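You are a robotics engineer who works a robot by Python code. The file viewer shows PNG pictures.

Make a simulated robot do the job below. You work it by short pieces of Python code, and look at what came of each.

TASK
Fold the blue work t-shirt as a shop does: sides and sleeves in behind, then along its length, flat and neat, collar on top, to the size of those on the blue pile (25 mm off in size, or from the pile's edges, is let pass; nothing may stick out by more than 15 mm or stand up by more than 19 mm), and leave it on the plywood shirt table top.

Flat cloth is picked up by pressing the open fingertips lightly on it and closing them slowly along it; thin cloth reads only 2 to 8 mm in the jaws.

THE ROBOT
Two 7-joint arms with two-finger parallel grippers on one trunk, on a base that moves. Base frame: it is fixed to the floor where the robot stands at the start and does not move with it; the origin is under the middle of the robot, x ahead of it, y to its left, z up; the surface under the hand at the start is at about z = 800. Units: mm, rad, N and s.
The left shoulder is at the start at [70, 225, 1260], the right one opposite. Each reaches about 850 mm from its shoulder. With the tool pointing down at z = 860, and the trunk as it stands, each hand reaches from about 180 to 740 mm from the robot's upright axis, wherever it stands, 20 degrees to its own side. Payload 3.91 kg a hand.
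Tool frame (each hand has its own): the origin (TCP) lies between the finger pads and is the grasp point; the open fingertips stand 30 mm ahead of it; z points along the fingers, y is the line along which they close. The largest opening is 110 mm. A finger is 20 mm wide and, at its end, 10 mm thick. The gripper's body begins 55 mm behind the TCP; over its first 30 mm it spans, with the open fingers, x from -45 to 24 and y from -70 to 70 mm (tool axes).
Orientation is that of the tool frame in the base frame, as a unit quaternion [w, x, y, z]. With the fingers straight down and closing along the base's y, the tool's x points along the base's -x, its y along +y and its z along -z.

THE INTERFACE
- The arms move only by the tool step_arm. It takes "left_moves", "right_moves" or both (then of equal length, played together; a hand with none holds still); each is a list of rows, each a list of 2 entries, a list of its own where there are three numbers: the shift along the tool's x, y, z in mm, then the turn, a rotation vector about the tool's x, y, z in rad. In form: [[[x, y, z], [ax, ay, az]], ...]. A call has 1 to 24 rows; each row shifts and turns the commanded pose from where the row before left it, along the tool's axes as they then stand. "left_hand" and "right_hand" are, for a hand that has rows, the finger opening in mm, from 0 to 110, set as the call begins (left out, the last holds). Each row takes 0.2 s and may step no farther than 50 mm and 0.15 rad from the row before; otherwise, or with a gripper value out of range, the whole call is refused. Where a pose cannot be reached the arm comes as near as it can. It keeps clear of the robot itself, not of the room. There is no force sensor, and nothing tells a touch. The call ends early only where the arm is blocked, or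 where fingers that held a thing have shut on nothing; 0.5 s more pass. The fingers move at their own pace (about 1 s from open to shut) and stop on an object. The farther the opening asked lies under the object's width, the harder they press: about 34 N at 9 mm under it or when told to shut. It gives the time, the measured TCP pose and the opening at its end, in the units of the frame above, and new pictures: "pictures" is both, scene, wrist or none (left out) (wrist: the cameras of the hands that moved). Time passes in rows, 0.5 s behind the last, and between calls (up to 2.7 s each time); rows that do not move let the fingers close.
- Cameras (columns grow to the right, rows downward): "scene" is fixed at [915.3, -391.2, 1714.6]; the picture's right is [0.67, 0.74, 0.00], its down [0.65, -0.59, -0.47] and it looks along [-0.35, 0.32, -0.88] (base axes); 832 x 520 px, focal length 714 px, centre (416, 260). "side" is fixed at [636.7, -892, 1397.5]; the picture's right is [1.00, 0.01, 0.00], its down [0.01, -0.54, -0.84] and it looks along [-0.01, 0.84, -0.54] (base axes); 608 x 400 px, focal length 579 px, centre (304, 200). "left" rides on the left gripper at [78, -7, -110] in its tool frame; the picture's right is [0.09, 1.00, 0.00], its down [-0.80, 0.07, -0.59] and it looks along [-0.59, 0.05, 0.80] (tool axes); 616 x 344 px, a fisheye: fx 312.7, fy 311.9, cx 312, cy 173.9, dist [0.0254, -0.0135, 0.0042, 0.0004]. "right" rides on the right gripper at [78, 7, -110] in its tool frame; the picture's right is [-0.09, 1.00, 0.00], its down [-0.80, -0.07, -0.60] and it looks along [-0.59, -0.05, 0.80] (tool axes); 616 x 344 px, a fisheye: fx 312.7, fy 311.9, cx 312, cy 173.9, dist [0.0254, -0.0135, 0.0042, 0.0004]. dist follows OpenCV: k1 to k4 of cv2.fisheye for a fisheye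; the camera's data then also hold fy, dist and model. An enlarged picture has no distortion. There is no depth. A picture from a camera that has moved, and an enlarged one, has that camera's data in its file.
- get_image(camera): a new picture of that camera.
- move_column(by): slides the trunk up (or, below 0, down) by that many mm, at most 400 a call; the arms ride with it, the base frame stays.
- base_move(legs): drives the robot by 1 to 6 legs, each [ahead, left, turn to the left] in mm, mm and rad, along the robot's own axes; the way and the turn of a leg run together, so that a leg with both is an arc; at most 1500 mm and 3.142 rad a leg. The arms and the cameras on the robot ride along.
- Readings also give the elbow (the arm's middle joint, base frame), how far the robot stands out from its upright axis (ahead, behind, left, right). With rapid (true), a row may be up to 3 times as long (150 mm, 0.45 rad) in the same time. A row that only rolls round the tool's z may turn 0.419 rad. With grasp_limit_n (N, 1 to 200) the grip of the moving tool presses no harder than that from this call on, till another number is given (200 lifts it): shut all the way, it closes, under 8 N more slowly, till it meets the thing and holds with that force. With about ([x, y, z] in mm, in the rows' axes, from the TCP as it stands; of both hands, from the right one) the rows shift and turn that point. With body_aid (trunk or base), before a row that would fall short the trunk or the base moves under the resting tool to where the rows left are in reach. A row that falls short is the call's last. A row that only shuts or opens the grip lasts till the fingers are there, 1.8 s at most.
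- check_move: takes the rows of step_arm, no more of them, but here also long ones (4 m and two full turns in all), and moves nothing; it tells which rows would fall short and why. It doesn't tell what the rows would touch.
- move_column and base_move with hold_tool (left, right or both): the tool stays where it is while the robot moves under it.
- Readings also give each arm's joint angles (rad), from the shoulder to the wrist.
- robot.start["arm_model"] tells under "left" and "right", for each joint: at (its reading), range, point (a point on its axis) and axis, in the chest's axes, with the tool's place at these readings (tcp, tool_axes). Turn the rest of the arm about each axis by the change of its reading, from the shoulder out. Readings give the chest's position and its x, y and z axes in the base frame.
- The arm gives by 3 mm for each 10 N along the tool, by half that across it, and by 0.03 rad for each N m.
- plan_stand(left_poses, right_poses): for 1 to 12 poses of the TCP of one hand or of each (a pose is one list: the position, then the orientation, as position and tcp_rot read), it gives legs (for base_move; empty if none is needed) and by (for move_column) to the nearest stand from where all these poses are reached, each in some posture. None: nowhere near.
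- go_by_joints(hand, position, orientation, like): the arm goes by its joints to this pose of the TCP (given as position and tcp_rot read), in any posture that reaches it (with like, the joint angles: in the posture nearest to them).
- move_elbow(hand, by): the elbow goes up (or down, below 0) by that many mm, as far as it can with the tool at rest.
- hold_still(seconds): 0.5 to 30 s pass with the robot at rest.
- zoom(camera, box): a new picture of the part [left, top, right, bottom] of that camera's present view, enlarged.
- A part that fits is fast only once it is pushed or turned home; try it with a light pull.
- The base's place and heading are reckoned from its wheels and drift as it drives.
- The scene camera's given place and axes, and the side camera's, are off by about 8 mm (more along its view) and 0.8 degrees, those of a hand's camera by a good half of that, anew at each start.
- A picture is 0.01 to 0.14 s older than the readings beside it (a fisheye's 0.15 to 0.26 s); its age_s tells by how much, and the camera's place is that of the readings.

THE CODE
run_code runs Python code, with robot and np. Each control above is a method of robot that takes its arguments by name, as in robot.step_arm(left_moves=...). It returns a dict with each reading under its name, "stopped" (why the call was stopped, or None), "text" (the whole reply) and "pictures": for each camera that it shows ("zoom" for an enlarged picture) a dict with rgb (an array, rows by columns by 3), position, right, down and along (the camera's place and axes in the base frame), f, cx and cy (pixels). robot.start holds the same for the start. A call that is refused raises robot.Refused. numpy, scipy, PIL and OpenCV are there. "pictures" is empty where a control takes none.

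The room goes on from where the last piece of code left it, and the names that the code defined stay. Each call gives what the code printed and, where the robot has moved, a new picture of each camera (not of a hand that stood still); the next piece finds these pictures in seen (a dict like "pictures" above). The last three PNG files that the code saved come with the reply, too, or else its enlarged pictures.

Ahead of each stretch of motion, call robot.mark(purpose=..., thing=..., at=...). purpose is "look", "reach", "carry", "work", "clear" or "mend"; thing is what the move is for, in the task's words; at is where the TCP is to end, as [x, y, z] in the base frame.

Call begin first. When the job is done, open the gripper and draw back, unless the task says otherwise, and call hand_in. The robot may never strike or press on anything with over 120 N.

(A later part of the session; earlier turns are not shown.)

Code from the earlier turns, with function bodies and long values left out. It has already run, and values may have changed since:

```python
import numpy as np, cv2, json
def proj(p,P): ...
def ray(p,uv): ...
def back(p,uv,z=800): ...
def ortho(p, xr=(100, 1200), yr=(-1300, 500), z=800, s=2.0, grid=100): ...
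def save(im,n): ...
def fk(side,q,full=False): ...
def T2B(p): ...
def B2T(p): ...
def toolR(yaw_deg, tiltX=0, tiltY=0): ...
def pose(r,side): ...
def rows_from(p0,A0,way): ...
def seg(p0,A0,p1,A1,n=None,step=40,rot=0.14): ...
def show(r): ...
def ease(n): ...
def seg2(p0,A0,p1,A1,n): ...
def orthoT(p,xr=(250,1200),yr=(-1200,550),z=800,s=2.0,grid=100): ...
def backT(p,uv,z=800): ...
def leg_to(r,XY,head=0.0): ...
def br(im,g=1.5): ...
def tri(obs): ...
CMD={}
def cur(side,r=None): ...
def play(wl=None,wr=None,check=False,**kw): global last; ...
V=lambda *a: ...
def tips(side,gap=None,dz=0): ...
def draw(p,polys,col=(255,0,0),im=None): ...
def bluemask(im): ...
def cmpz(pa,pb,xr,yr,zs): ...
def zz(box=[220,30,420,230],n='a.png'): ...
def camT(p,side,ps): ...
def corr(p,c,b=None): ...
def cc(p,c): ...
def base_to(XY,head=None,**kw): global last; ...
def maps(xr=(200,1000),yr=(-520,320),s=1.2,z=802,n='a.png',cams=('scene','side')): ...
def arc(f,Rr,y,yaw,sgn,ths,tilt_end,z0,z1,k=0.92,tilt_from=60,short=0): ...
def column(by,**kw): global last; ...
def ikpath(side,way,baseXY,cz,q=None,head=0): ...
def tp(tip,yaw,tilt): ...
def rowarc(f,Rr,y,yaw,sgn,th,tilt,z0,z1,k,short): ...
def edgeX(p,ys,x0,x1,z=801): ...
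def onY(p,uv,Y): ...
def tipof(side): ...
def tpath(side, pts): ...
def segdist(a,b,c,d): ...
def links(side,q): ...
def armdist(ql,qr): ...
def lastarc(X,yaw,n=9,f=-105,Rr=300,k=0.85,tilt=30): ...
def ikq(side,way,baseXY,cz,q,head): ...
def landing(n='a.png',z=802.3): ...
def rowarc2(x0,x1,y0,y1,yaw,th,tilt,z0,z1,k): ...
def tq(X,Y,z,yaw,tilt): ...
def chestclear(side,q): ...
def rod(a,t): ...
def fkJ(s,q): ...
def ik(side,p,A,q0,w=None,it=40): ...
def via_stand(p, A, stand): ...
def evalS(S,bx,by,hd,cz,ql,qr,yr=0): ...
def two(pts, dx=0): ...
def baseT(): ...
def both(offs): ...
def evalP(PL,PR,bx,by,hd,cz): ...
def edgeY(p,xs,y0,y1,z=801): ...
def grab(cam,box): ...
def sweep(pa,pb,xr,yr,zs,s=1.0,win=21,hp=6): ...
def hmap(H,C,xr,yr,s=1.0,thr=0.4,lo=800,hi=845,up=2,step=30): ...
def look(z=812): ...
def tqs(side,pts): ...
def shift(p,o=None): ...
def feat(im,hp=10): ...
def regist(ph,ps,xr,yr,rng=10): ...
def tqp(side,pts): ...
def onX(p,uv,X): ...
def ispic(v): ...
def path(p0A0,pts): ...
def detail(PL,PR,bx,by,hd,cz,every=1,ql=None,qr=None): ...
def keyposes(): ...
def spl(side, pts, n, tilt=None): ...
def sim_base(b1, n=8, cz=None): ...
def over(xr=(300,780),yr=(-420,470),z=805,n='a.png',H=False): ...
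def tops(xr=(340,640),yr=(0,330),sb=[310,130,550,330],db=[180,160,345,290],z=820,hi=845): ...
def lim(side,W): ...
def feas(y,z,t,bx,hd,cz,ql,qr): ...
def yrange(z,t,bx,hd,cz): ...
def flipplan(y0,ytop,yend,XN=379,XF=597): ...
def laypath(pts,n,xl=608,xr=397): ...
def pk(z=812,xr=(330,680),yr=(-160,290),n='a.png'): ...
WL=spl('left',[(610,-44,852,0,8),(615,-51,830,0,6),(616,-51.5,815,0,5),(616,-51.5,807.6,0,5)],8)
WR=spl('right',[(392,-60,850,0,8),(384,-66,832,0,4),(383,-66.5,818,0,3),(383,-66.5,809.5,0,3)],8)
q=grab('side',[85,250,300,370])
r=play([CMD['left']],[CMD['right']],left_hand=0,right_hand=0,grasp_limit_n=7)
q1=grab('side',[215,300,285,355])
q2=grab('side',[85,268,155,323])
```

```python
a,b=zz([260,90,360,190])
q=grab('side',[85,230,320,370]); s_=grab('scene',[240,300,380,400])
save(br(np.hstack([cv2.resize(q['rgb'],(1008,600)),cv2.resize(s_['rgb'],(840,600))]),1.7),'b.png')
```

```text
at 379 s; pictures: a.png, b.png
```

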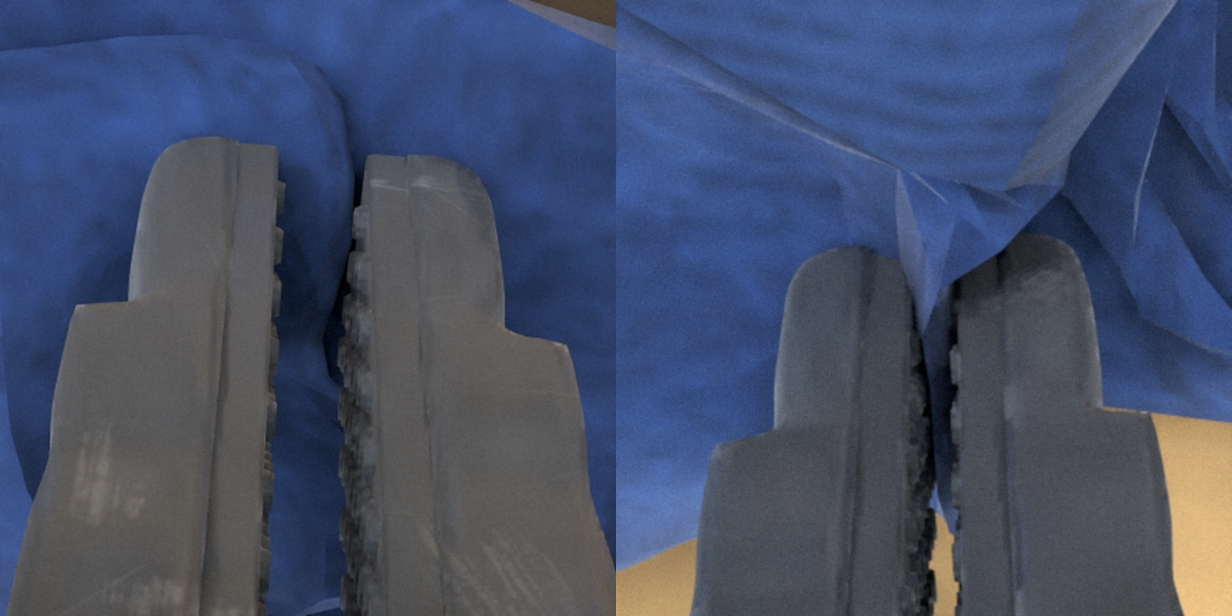

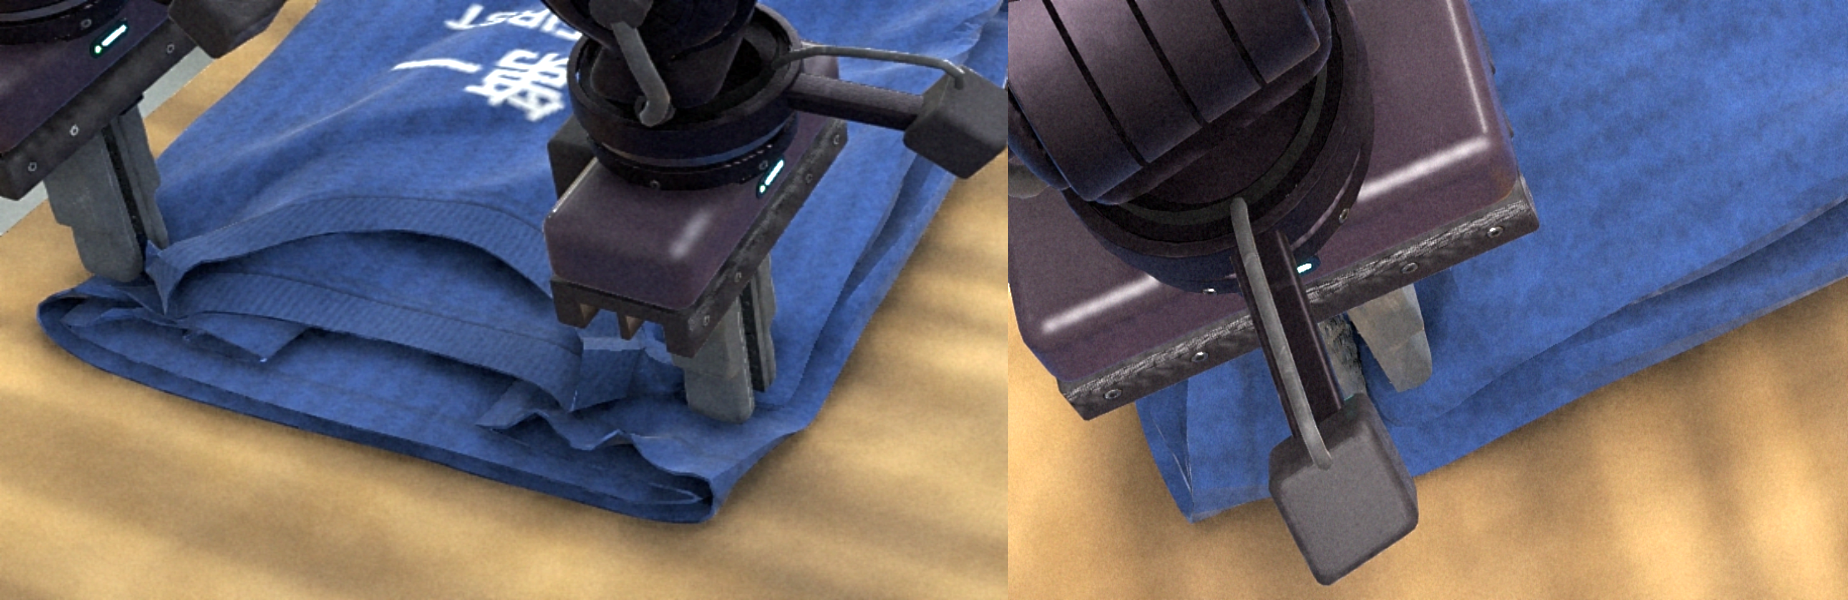

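```python
WL=[tq(616,-51.5+3*s,807.6,0,5) for s in ease(4)]
robot.mark(purpose='mend',thing='blue work t-shirt: reopen for a new pinch on the far shoulder',at=T2B(WL[-1][0]).tolist())
r=play(WL,None,left_hand=38,grasp_limit_n=15)
a,b=zz([220,50,420,230])
q1=grab('side',[200,290,290,360]); q2=grab('side',[85,268,155,323])
save(br(np.hstack([cv2.resize(q2['rgb'],(770,600)),cv2.resize(q1['rgb'],(770,600))]),1.9),'b.png')
```

```text
t 381.2 stopped None
left T [616.6 -51.2 838.1] yaw -0.1 z [-0.002  0.089 -0.996] gap 37.8 q [1.641, 0.194, -2.108, 1.161, -1.196, 0.246, -0.204] elb [ 496.  165. 1220.]
right T [382.  -70.1 840. ] yaw -0.1 z [-0.001  0.059 -0.998] gap 3.2 q [1.766, 0.145, -2.126, 1.929, -0.955, 0.014, -0.215] elb [ 304. -316. 1257.]
base T [53.6 54.6] head -21.39 chest z 1209.3 stands [660.0, 260.0, 350.0, 320.0]
left meas-cmd [ 0.6 -0.1  0.6] [ 0.1   0.15 -0.09]
right meas-cmd [-1.  -2.1  0.5] [ 0.37  0.06 -0.1 ]
at 381 s; pictures: scene, left, side, a.png, b.png
```

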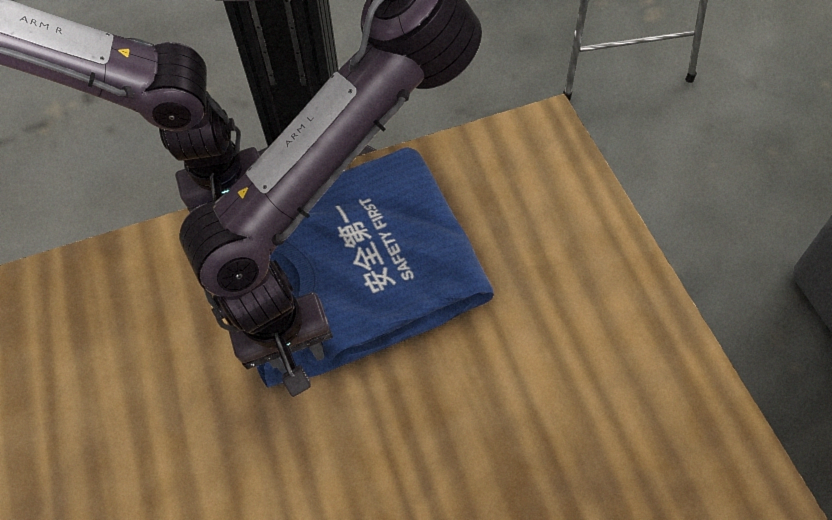

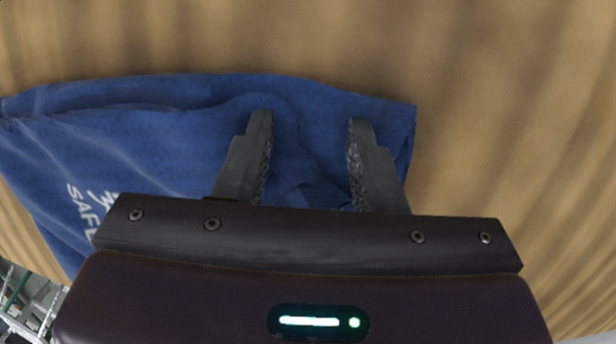

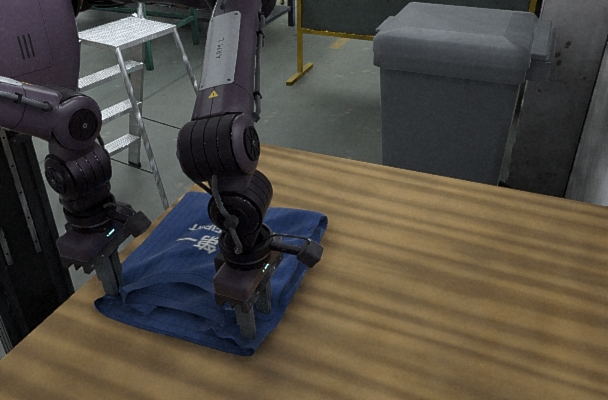

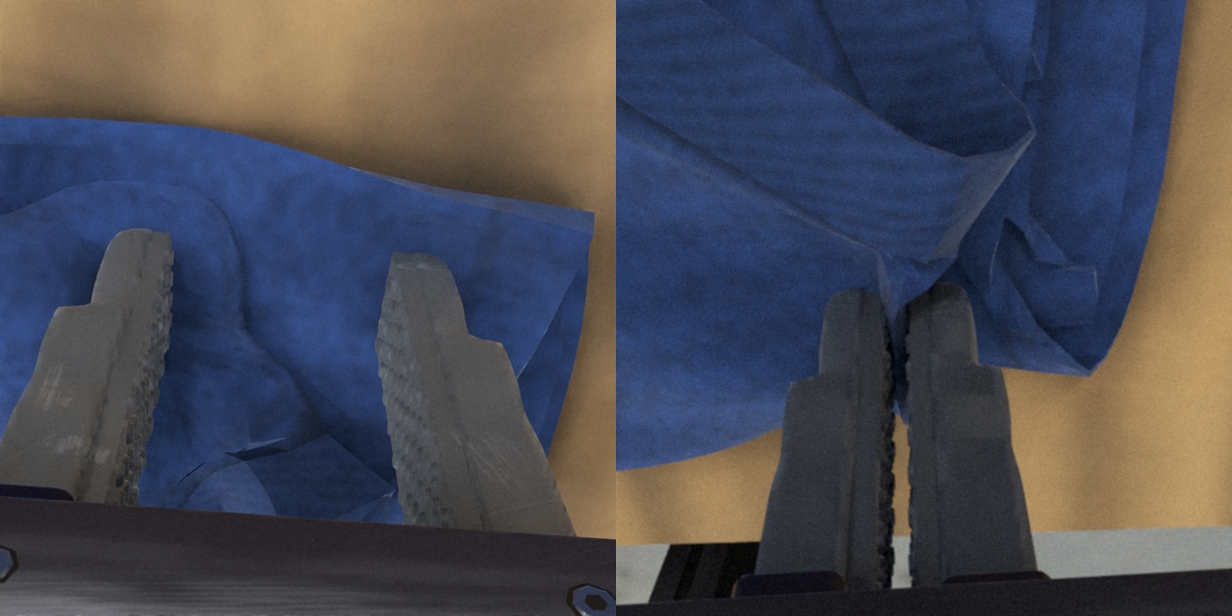

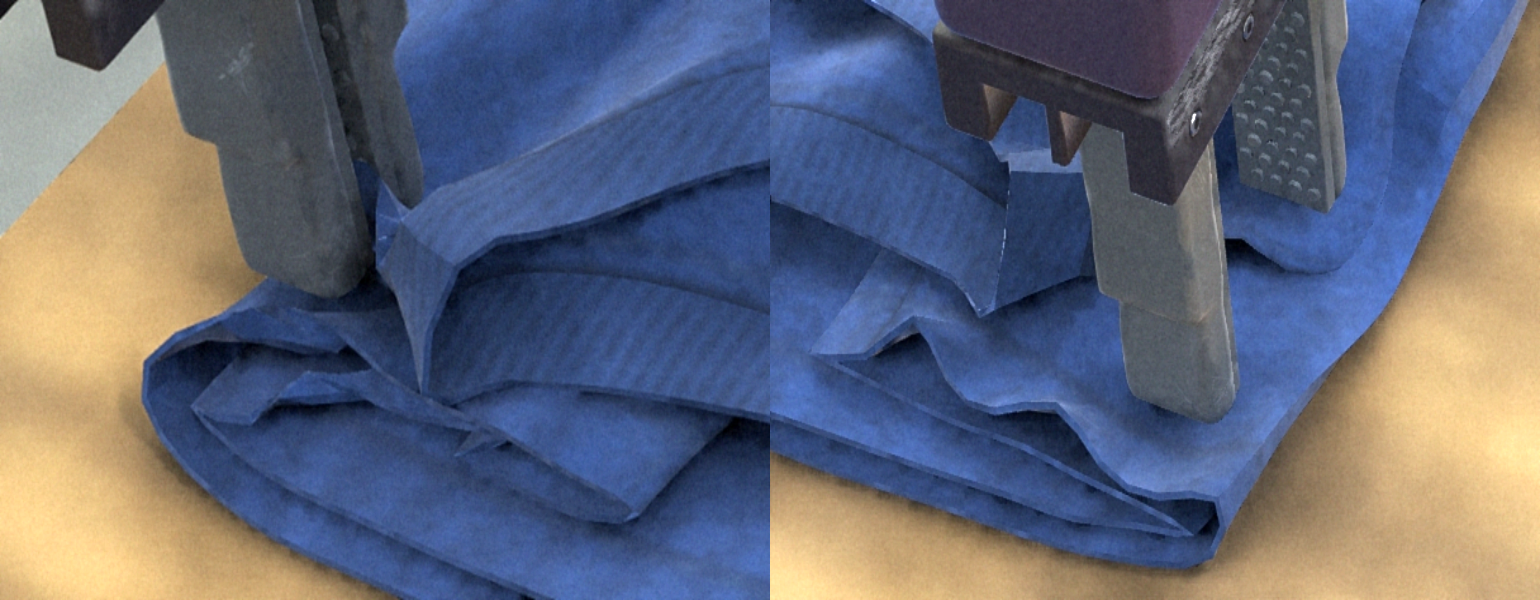

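```python
WL=spl('left',[(616,-48.5,807.6,0,5),(616,-48,826,0,4),(612,-36,842,0,3)],6)
robot.mark(purpose='mend',thing='blue work t-shirt: new pinch on the far shoulder',at=T2B(WL[-1][0]).tolist())
r=play(WL,None)
pl=grab('left',[200,40,440,240]); q=grab('side',[190,270,310,360])
save(br(np.hstack([pl['rgb'],cv2.resize(q['rgb'],(820,616))]),1.7),'a.png')
save(np.hstack([br(orthoT(k,(530,670),(-120,30),812,0.25,10),1.8) for k in (pl,q)]),'b.png')
```

```text
t 383.3 stopped None
left T [612.6 -38.5 871.8] yaw -0.1 z [ 0.001  0.049 -0.999] gap 38.0 q [1.712, 0.298, -2.079, 1.311, -1.199, 0.236, -0.176] elb [ 501.  196. 1245.]
right T [382.2 -70.  840. ] yaw -0.1 z [-0.     0.057 -0.998] gap 3.2 q [1.758, 0.141, -2.133, 1.923, -0.951, 0.009, -0.218] elb [ 304. -315. 1259.]
base T [53.6 54.6] head -21.39 chest z 1213.1 stands [650.0, 260.0, 380.0, 320.0]
left meas-cmd [ 0.6 -1.  -0.2] [-0.19 -0.05 -0.1 ]
right meas-cmd [-0.8 -1.9  0.5] [ 0.26  0.03 -0.1 ]
at 383 s; pictures: scene, left, side, a.png, b.png
```

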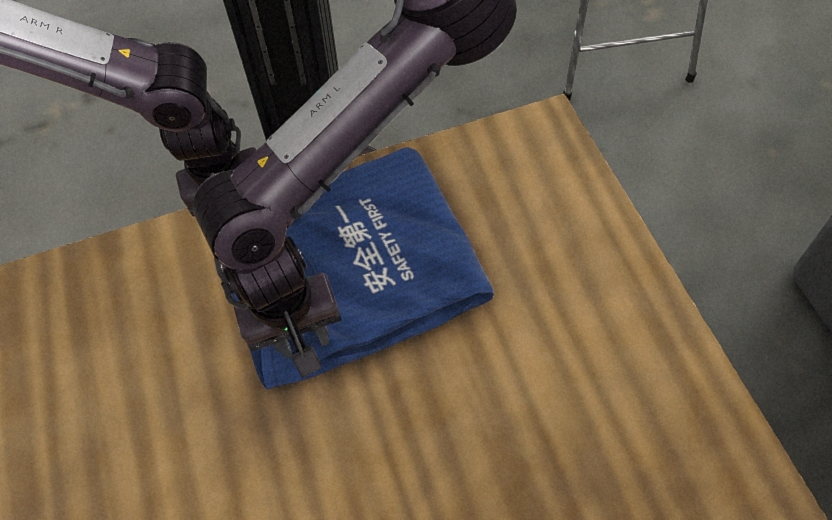

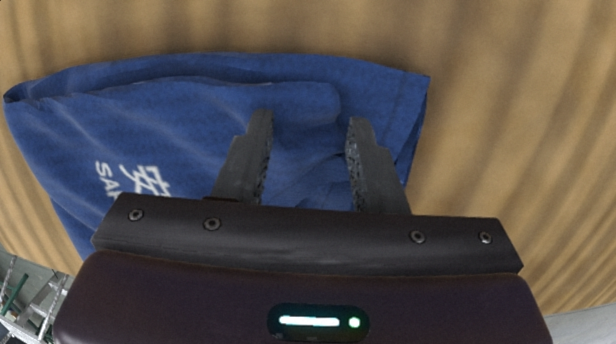

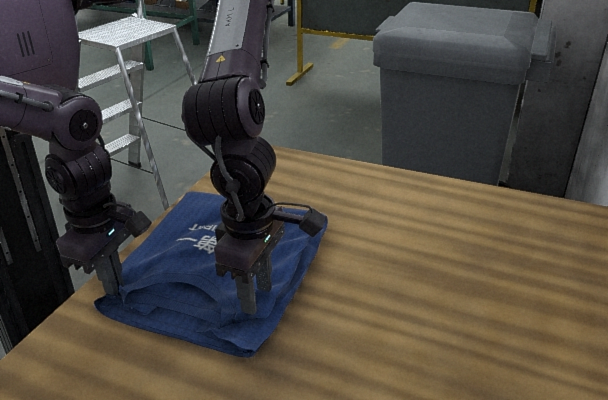

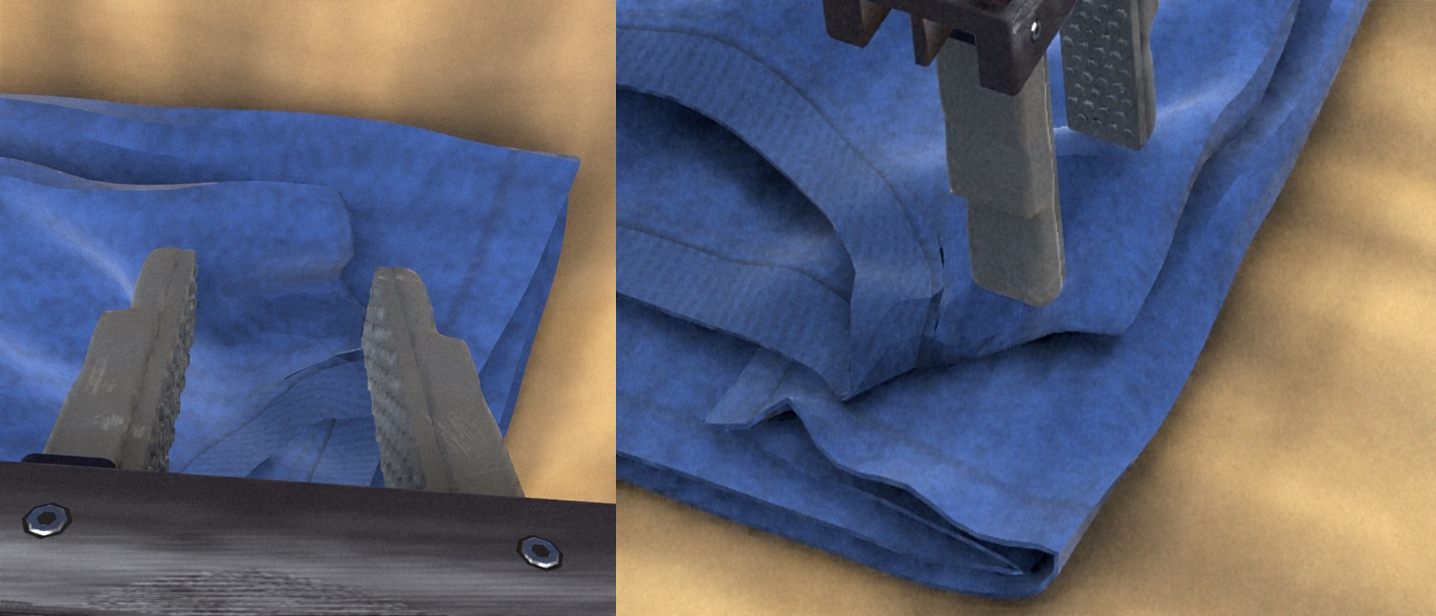

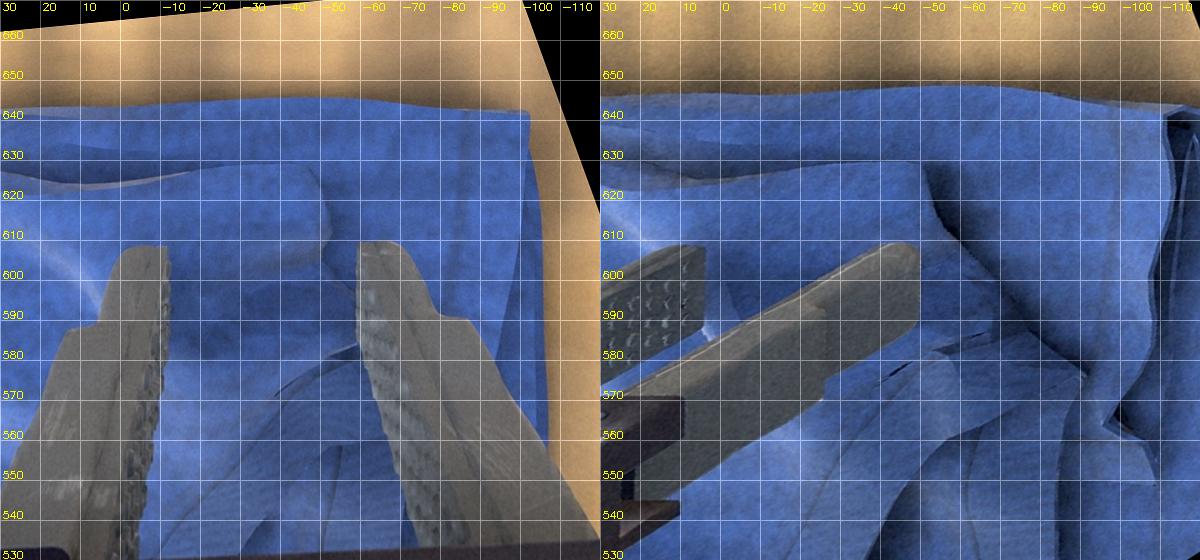

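```python
WL=spl('left',[(612,-36,842,0,3),(611,-36.5,820,0,3.5),(611,-36.5,806.0,0,3.5)],6)
robot.mark(purpose='mend',thing='blue work t-shirt: new pinch on the far shoulder',at=T2B(WL[-1][0]).tolist())
r=play(WL,None)
pl=grab('left',[220,50,420,230]); q=grab('side',[200,290,290,360])
save(br(np.hstack([pl['rgb'],cv2.resize(q['rgb'],(790,616))]),1.7),'a.png')
```

```text
t 384.8 stopped None
left T [611.7 -38.9 837.8] yaw -0.1 z [ 0.001  0.059 -0.998] gap 38.0 q [1.644, 0.267, -2.103, 1.253, -1.157, 0.206, -0.187] elb [ 501.  186. 1225.]
right T [382.  -69.9 840.2] yaw -0.1 z [ 0.001  0.057 -0.998] gap 3.2 q [1.758, 0.141, -2.133, 1.923, -0.949, 0.009, -0.218] elb [ 304. -315. 1259.]
base T [53.7 54.7] head -21.39 chest z 1213.2 stands [650.0, 260.0, 370.0, 320.0]
left meas-cmd [ 0.7 -0.5  1.9] [-0.11 -0.06 -0.1 ]
right meas-cmd [-1.  -1.9  0.7] [ 0.28 -0.08 -0.1 ]
at 385 s; pictures: scene, left, side, a.png
```

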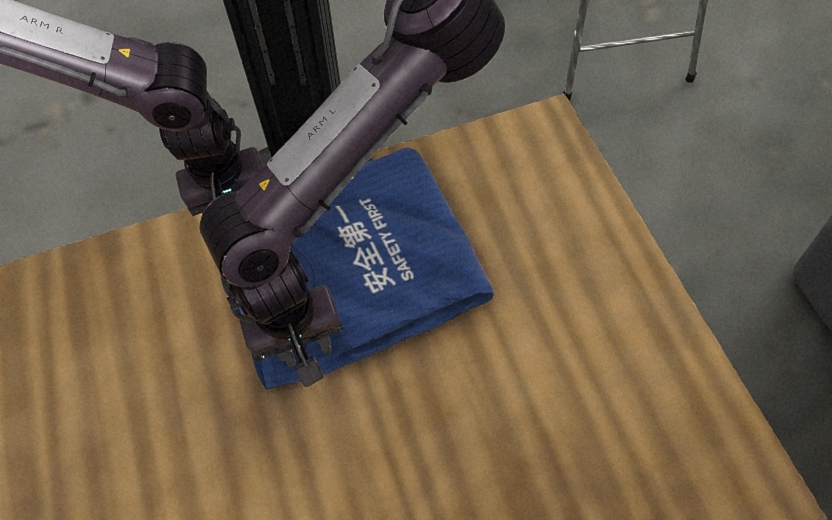

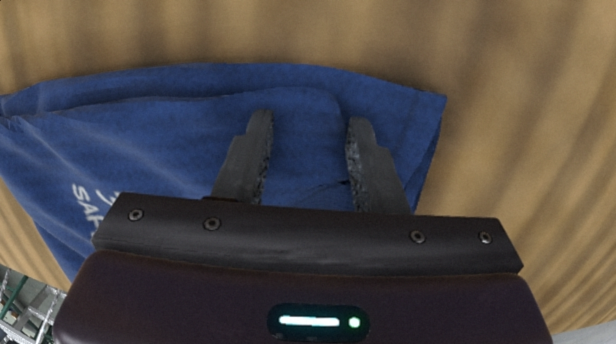

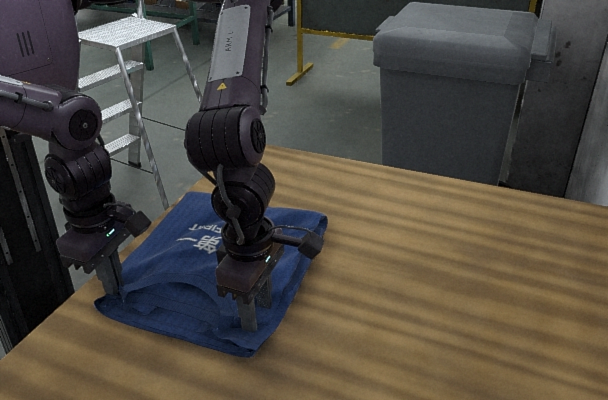

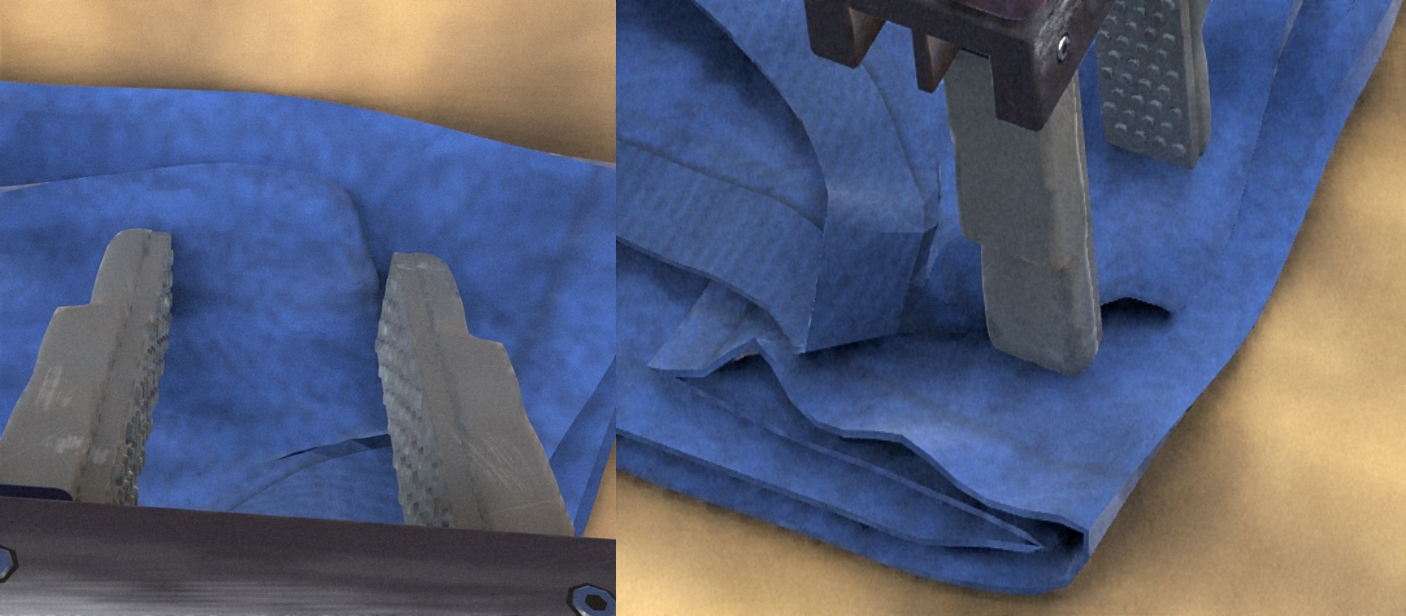

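```python
WL=[tq(611,-36.5-d,806.0,0,3.5) for d in (0.8,2.2,4.5,7,9.5,11,12,12)]
robot.mark(purpose='mend',thing='blue work t-shirt: pinch the far shoulder',at=T2B(WL[-1][0]).tolist())
r=play(WL,None,left_hand=0,grasp_limit_n=15)
pl=grab('left',[220,50,420,230]); q=grab('side',[200,290,290,360])
save(br(np.hstack([pl['rgb'],cv2.resize(q['rgb'],(790,616))]),1.7),'a.png')
```

```text
t 388.8 stopped None
left T [612.3 -50.5 837.7] yaw -0.1 z [ 0.004  0.064 -0.998] gap 2.8 q [1.634, 0.222, -2.1, 1.201, -1.169, 0.22, -0.188] elb [ 498.  173. 1222.]
right T [382.  -69.9 840.1] yaw -0.1 z [-0.     0.057 -0.998] gap 3.2 q [1.758, 0.141, -2.133, 1.922, -0.949, 0.009, -0.22] elb [ 304. -315. 1258.]
base T [53.6 54.7] head -21.39 chest z 1213.1 stands [650.0, 260.0, 360.0, 320.0]
left meas-cmd [ 1.3 -0.1  1.8] [ 0.16 -0.24 -0.11]
right meas-cmd [-1.  -1.9  0.6] [ 0.26  0.03 -0.1 ]
at 389 s; pictures: scene, left, side, a.png
```

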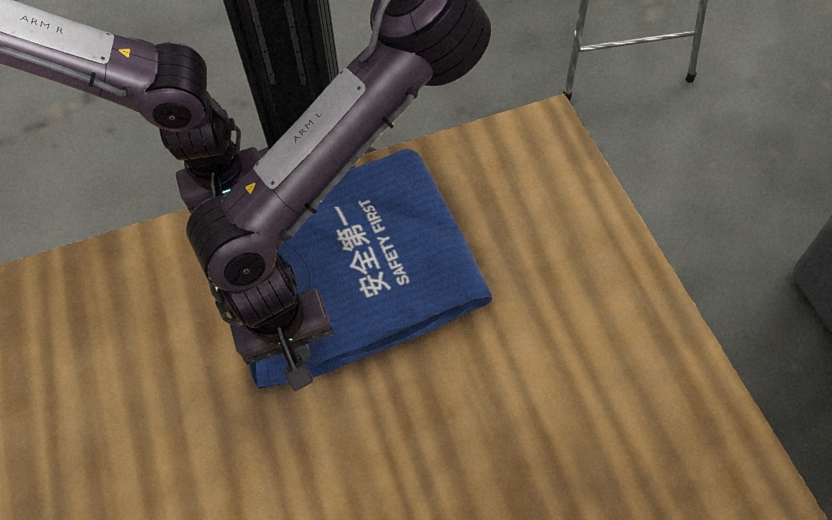

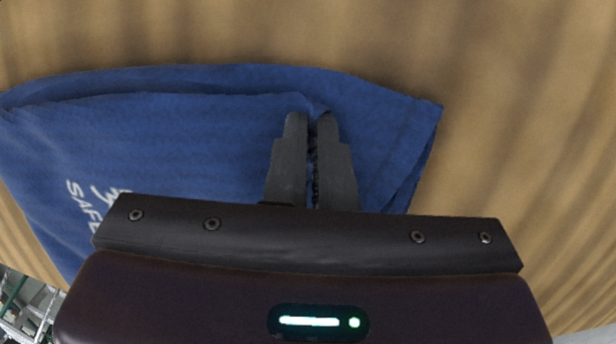

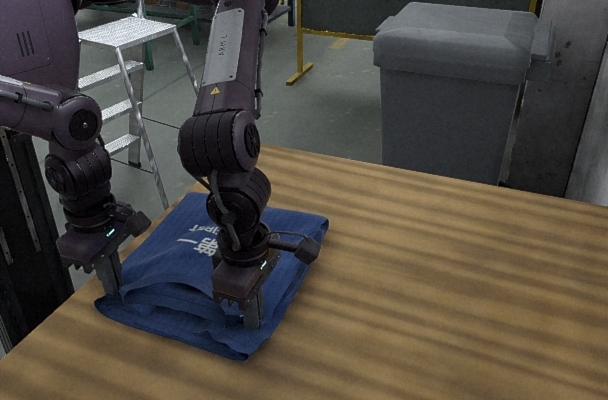

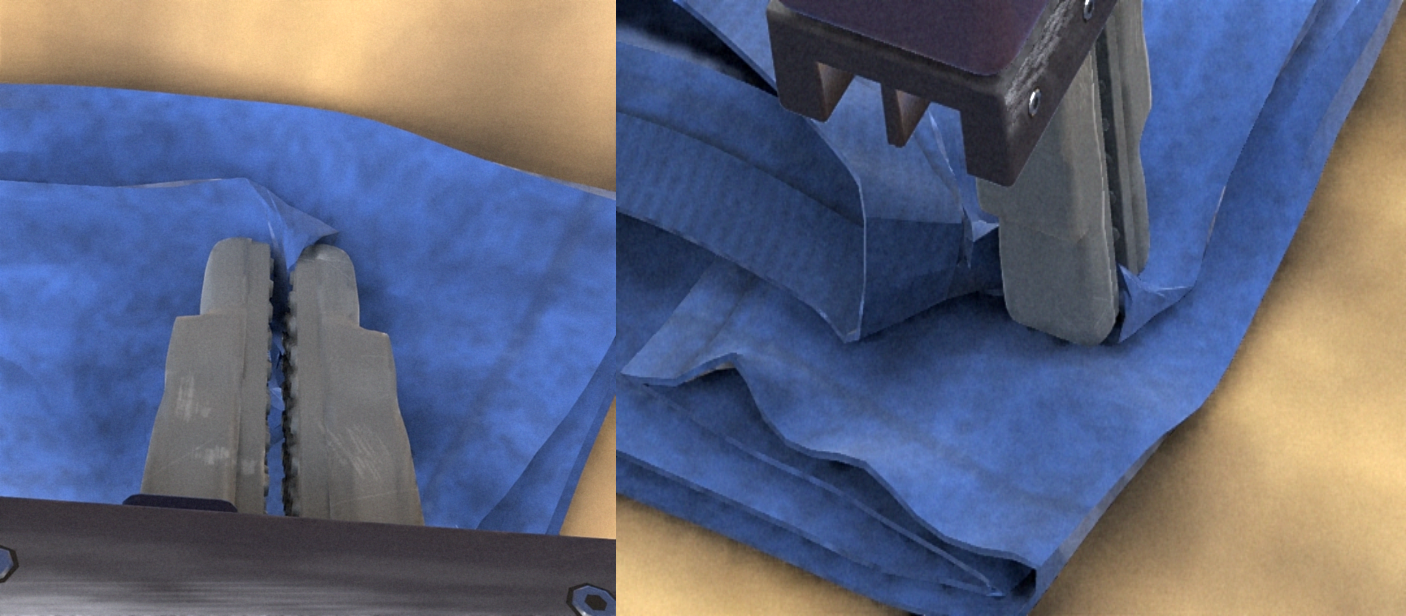

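```python
WL=spl('left',[(611,-48.5,806,0,3.5),(612,-49.5,822,0,4),(613,-52,842,0,6)],6)
WR=spl('right',[(383,-66.5,809.5,0,3),(384,-67.5,824,0,4),(386,-70,843,0,6)],6)
robot.mark(purpose='work',thing='blue work t-shirt: lift the shoulders to draw the top half forward',at=T2B(WL[-1][0]).tolist())
r=play(WL,WR,grasp_limit_n=20)
a,b=pk(808)
q=grab('side',[80,240,300,380]); save(br(cv2.resize(q['rgb'],None,fx=2,fy=2),1.7),'b.png')
```

```text
t 391.0 stopped None
left T [613.6 -55.6 871.5] yaw -0.0 z [ 0.001  0.104 -0.995] gap 2.8 q [1.693, 0.192, -2.084, 1.19, -1.257, 0.265, -0.194] elb [ 495.  165. 1240.]
right T [385.5 -74.8 871.8] yaw -0.0 z [ 0.003  0.1   -0.995] gap 2.8 q [1.817, 0.218, -2.084, 1.979, -0.962, 0.061, -0.23] elb [ 291. -334. 1276.]
base T [53.6 54.7] head -21.39 chest z 1213.1 stands [660.0, 260.0, 340.0, 340.0]
left meas-cmd [ 0.6 -0.5 -0.3] [-0.04 -0.04 -0.01]
right meas-cmd [-0.5 -1.7 -1. ] [-0.24 -0.2  -0.02]
at 391 s; pictures: scene, right, left, side, a.png, b.png
```

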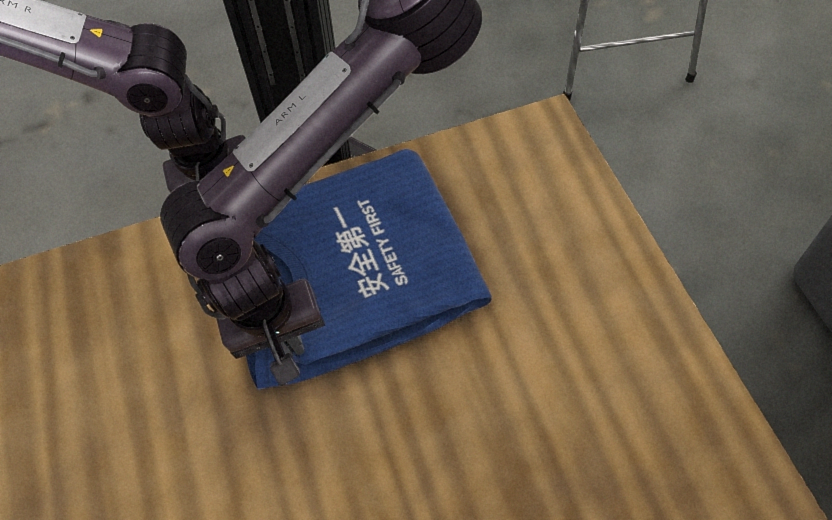

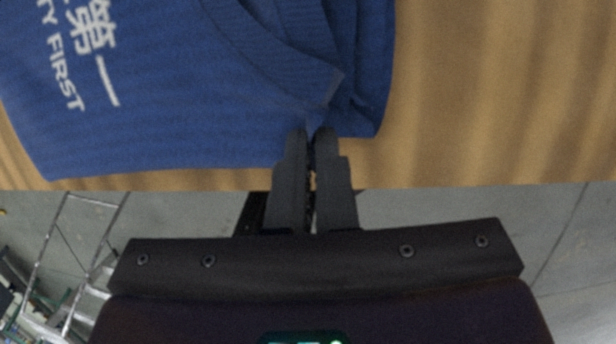

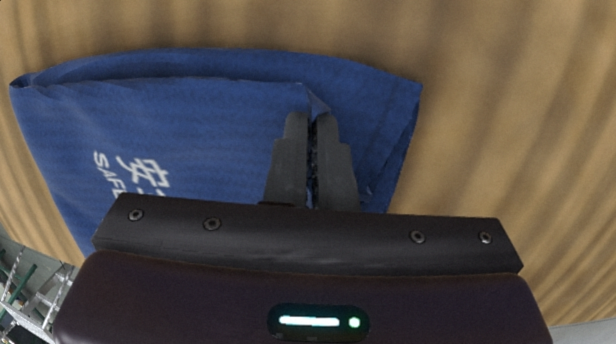

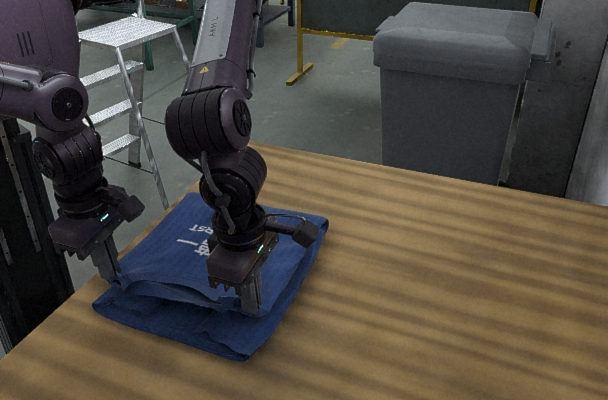

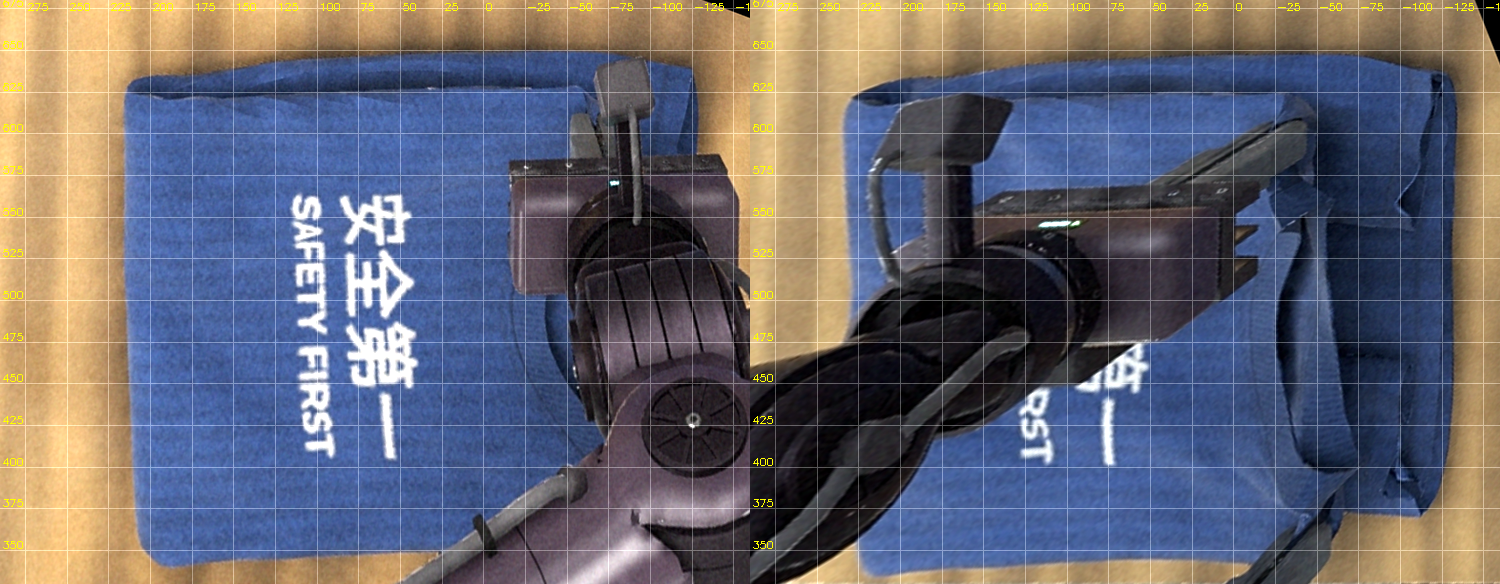

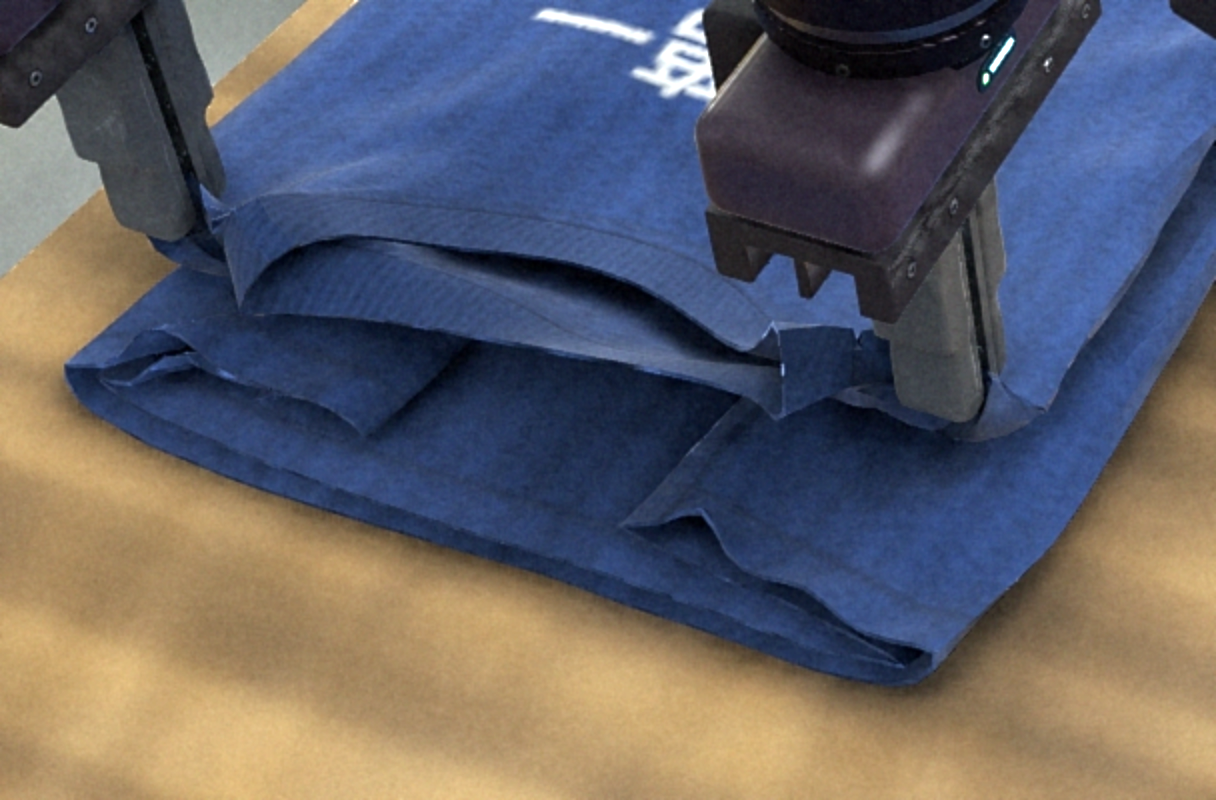

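```python
pl=grab('left',[0,20,460,300]); pr=grab('right',[0,0,460,260])
save(np.vstack([br(orthoT(pl,(560,680),(-140,260),808,0.3,10),1.8),br(orthoT(pr,(320,460),(-140,260),808,0.3,10),1.8)]),'a.png')
pl2=grab('left',[250,50,450,230]); pr2=grab('right',[250,30,450,210])
save(np.hstack([br(orthoT(pl2,(540,680),(-140,-20),804,0.25,10),1.8),br(orthoT(pr2,(330,470),(-140,-20),804,0.25,10),1.8)]),'b.png')
```

```text
at 391 s; pictures: a.png, b.png
```

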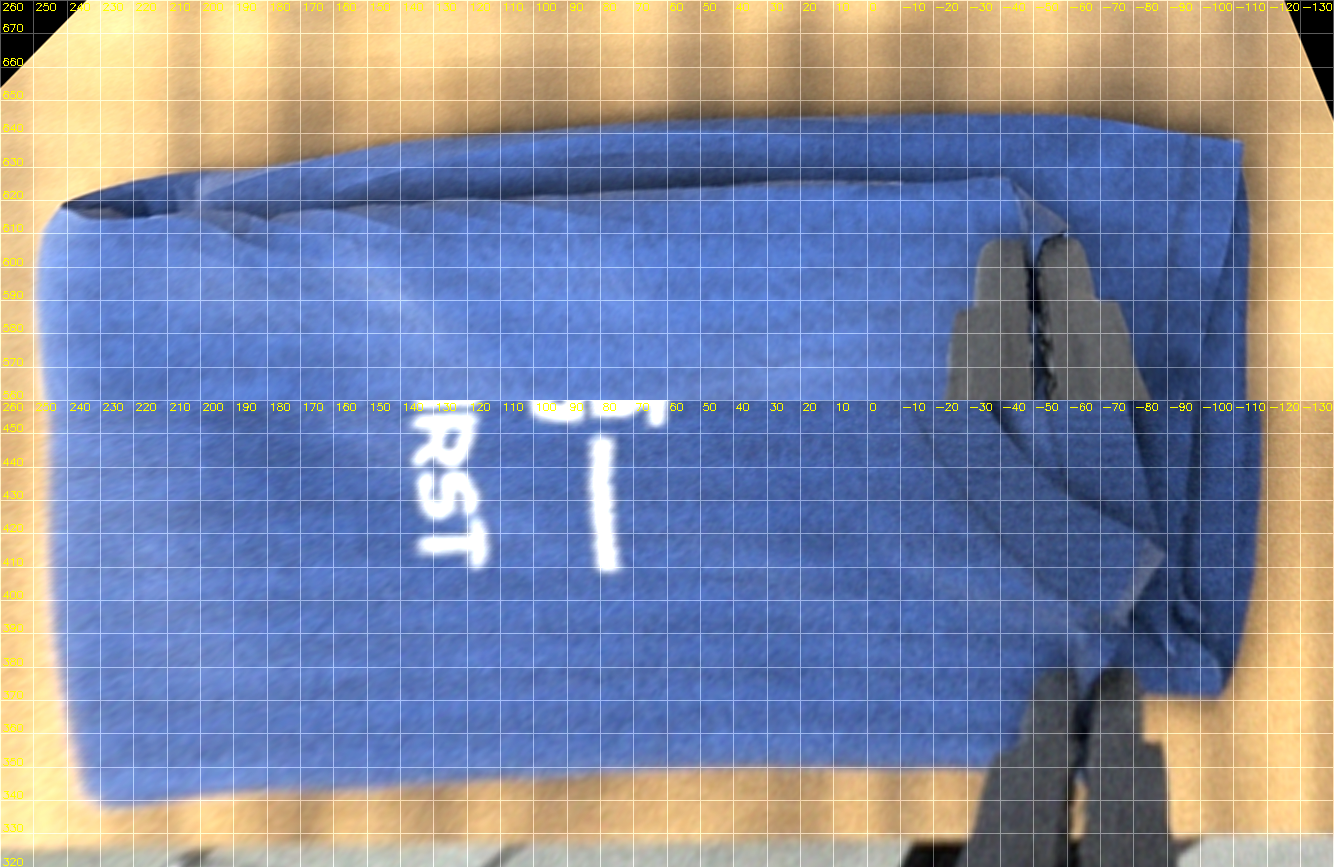

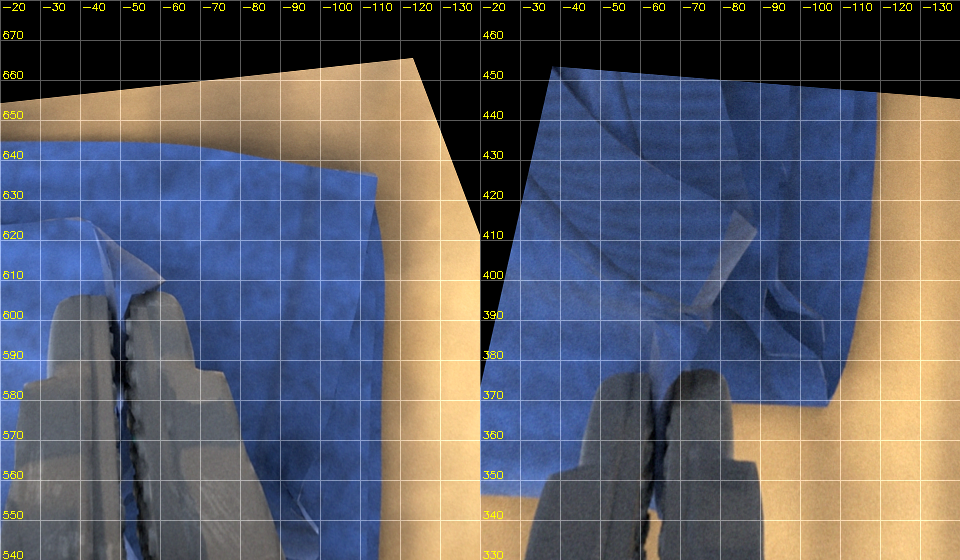

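```python
WL=spl('left',[(613,-52,842,0,6),(614.5,-66,843,0,6),(616,-77,837,0,6),(616,-79.5,826,0,6)],9)
WR=spl('right',[(386,-70,843,0,6),(387.5,-80,844,0,6),(389,-88,838,0,6),(389,-90,827,0,6)],9)
play(WL,WR,check=True)
robot.mark(purpose='work',thing='blue work t-shirt: draw the top half forward over the hem',at=T2B(WL[-1][0]).tolist())
r=play(WL,WR)
a,b=pk(808)
q=grab('side',[80,240,300,380]); save(br(cv2.resize(q['rgb'],None,fx=2,fy=2),1.7),'b.png')
pl2=grab('left',[250,50,450,230]); pr2=grab('right',[250,30,450,210])
save(np.hstack([br(orthoT(pl2,(540,680),(-150,-30),804,0.25,10),1.8),br(orthoT(pr2,(330,470),(-150,-30),804,0.25,10),1.8)]),'c.png')
```

```text
every row is in reach
t 393.5 stopped None
left T [616.7 -83.8 855.9] yaw -0.0 z [ 0.001  0.102 -0.995] gap 2.8 q [1.665, 0.073, -2.128, 1.047, -1.23, 0.325, -0.202] elb [ 486.  131. 1226.]
right T [388.1 -94.9 855.9] yaw -0.0 z [ 0.003  0.102 -0.995] gap 2.8 q [1.82, 0.257, -2.142, 1.974, -0.916, 0.056, -0.284] elb [ 285. -344. 1271.]
base T [53.6 54.6] head -21.39 chest z 1208.4 stands [670.0, 260.0, 310.0, 350.0]
left meas-cmd [ 0.7 -1.2  0.1] [-0.15 -0.06 -0.01]
right meas-cmd [-0.9 -1.8 -0.9] [-0.13 -0.18 -0.02]
at 396 s; pictures: scene, right, left, side, a.png, b.png, c.png
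```

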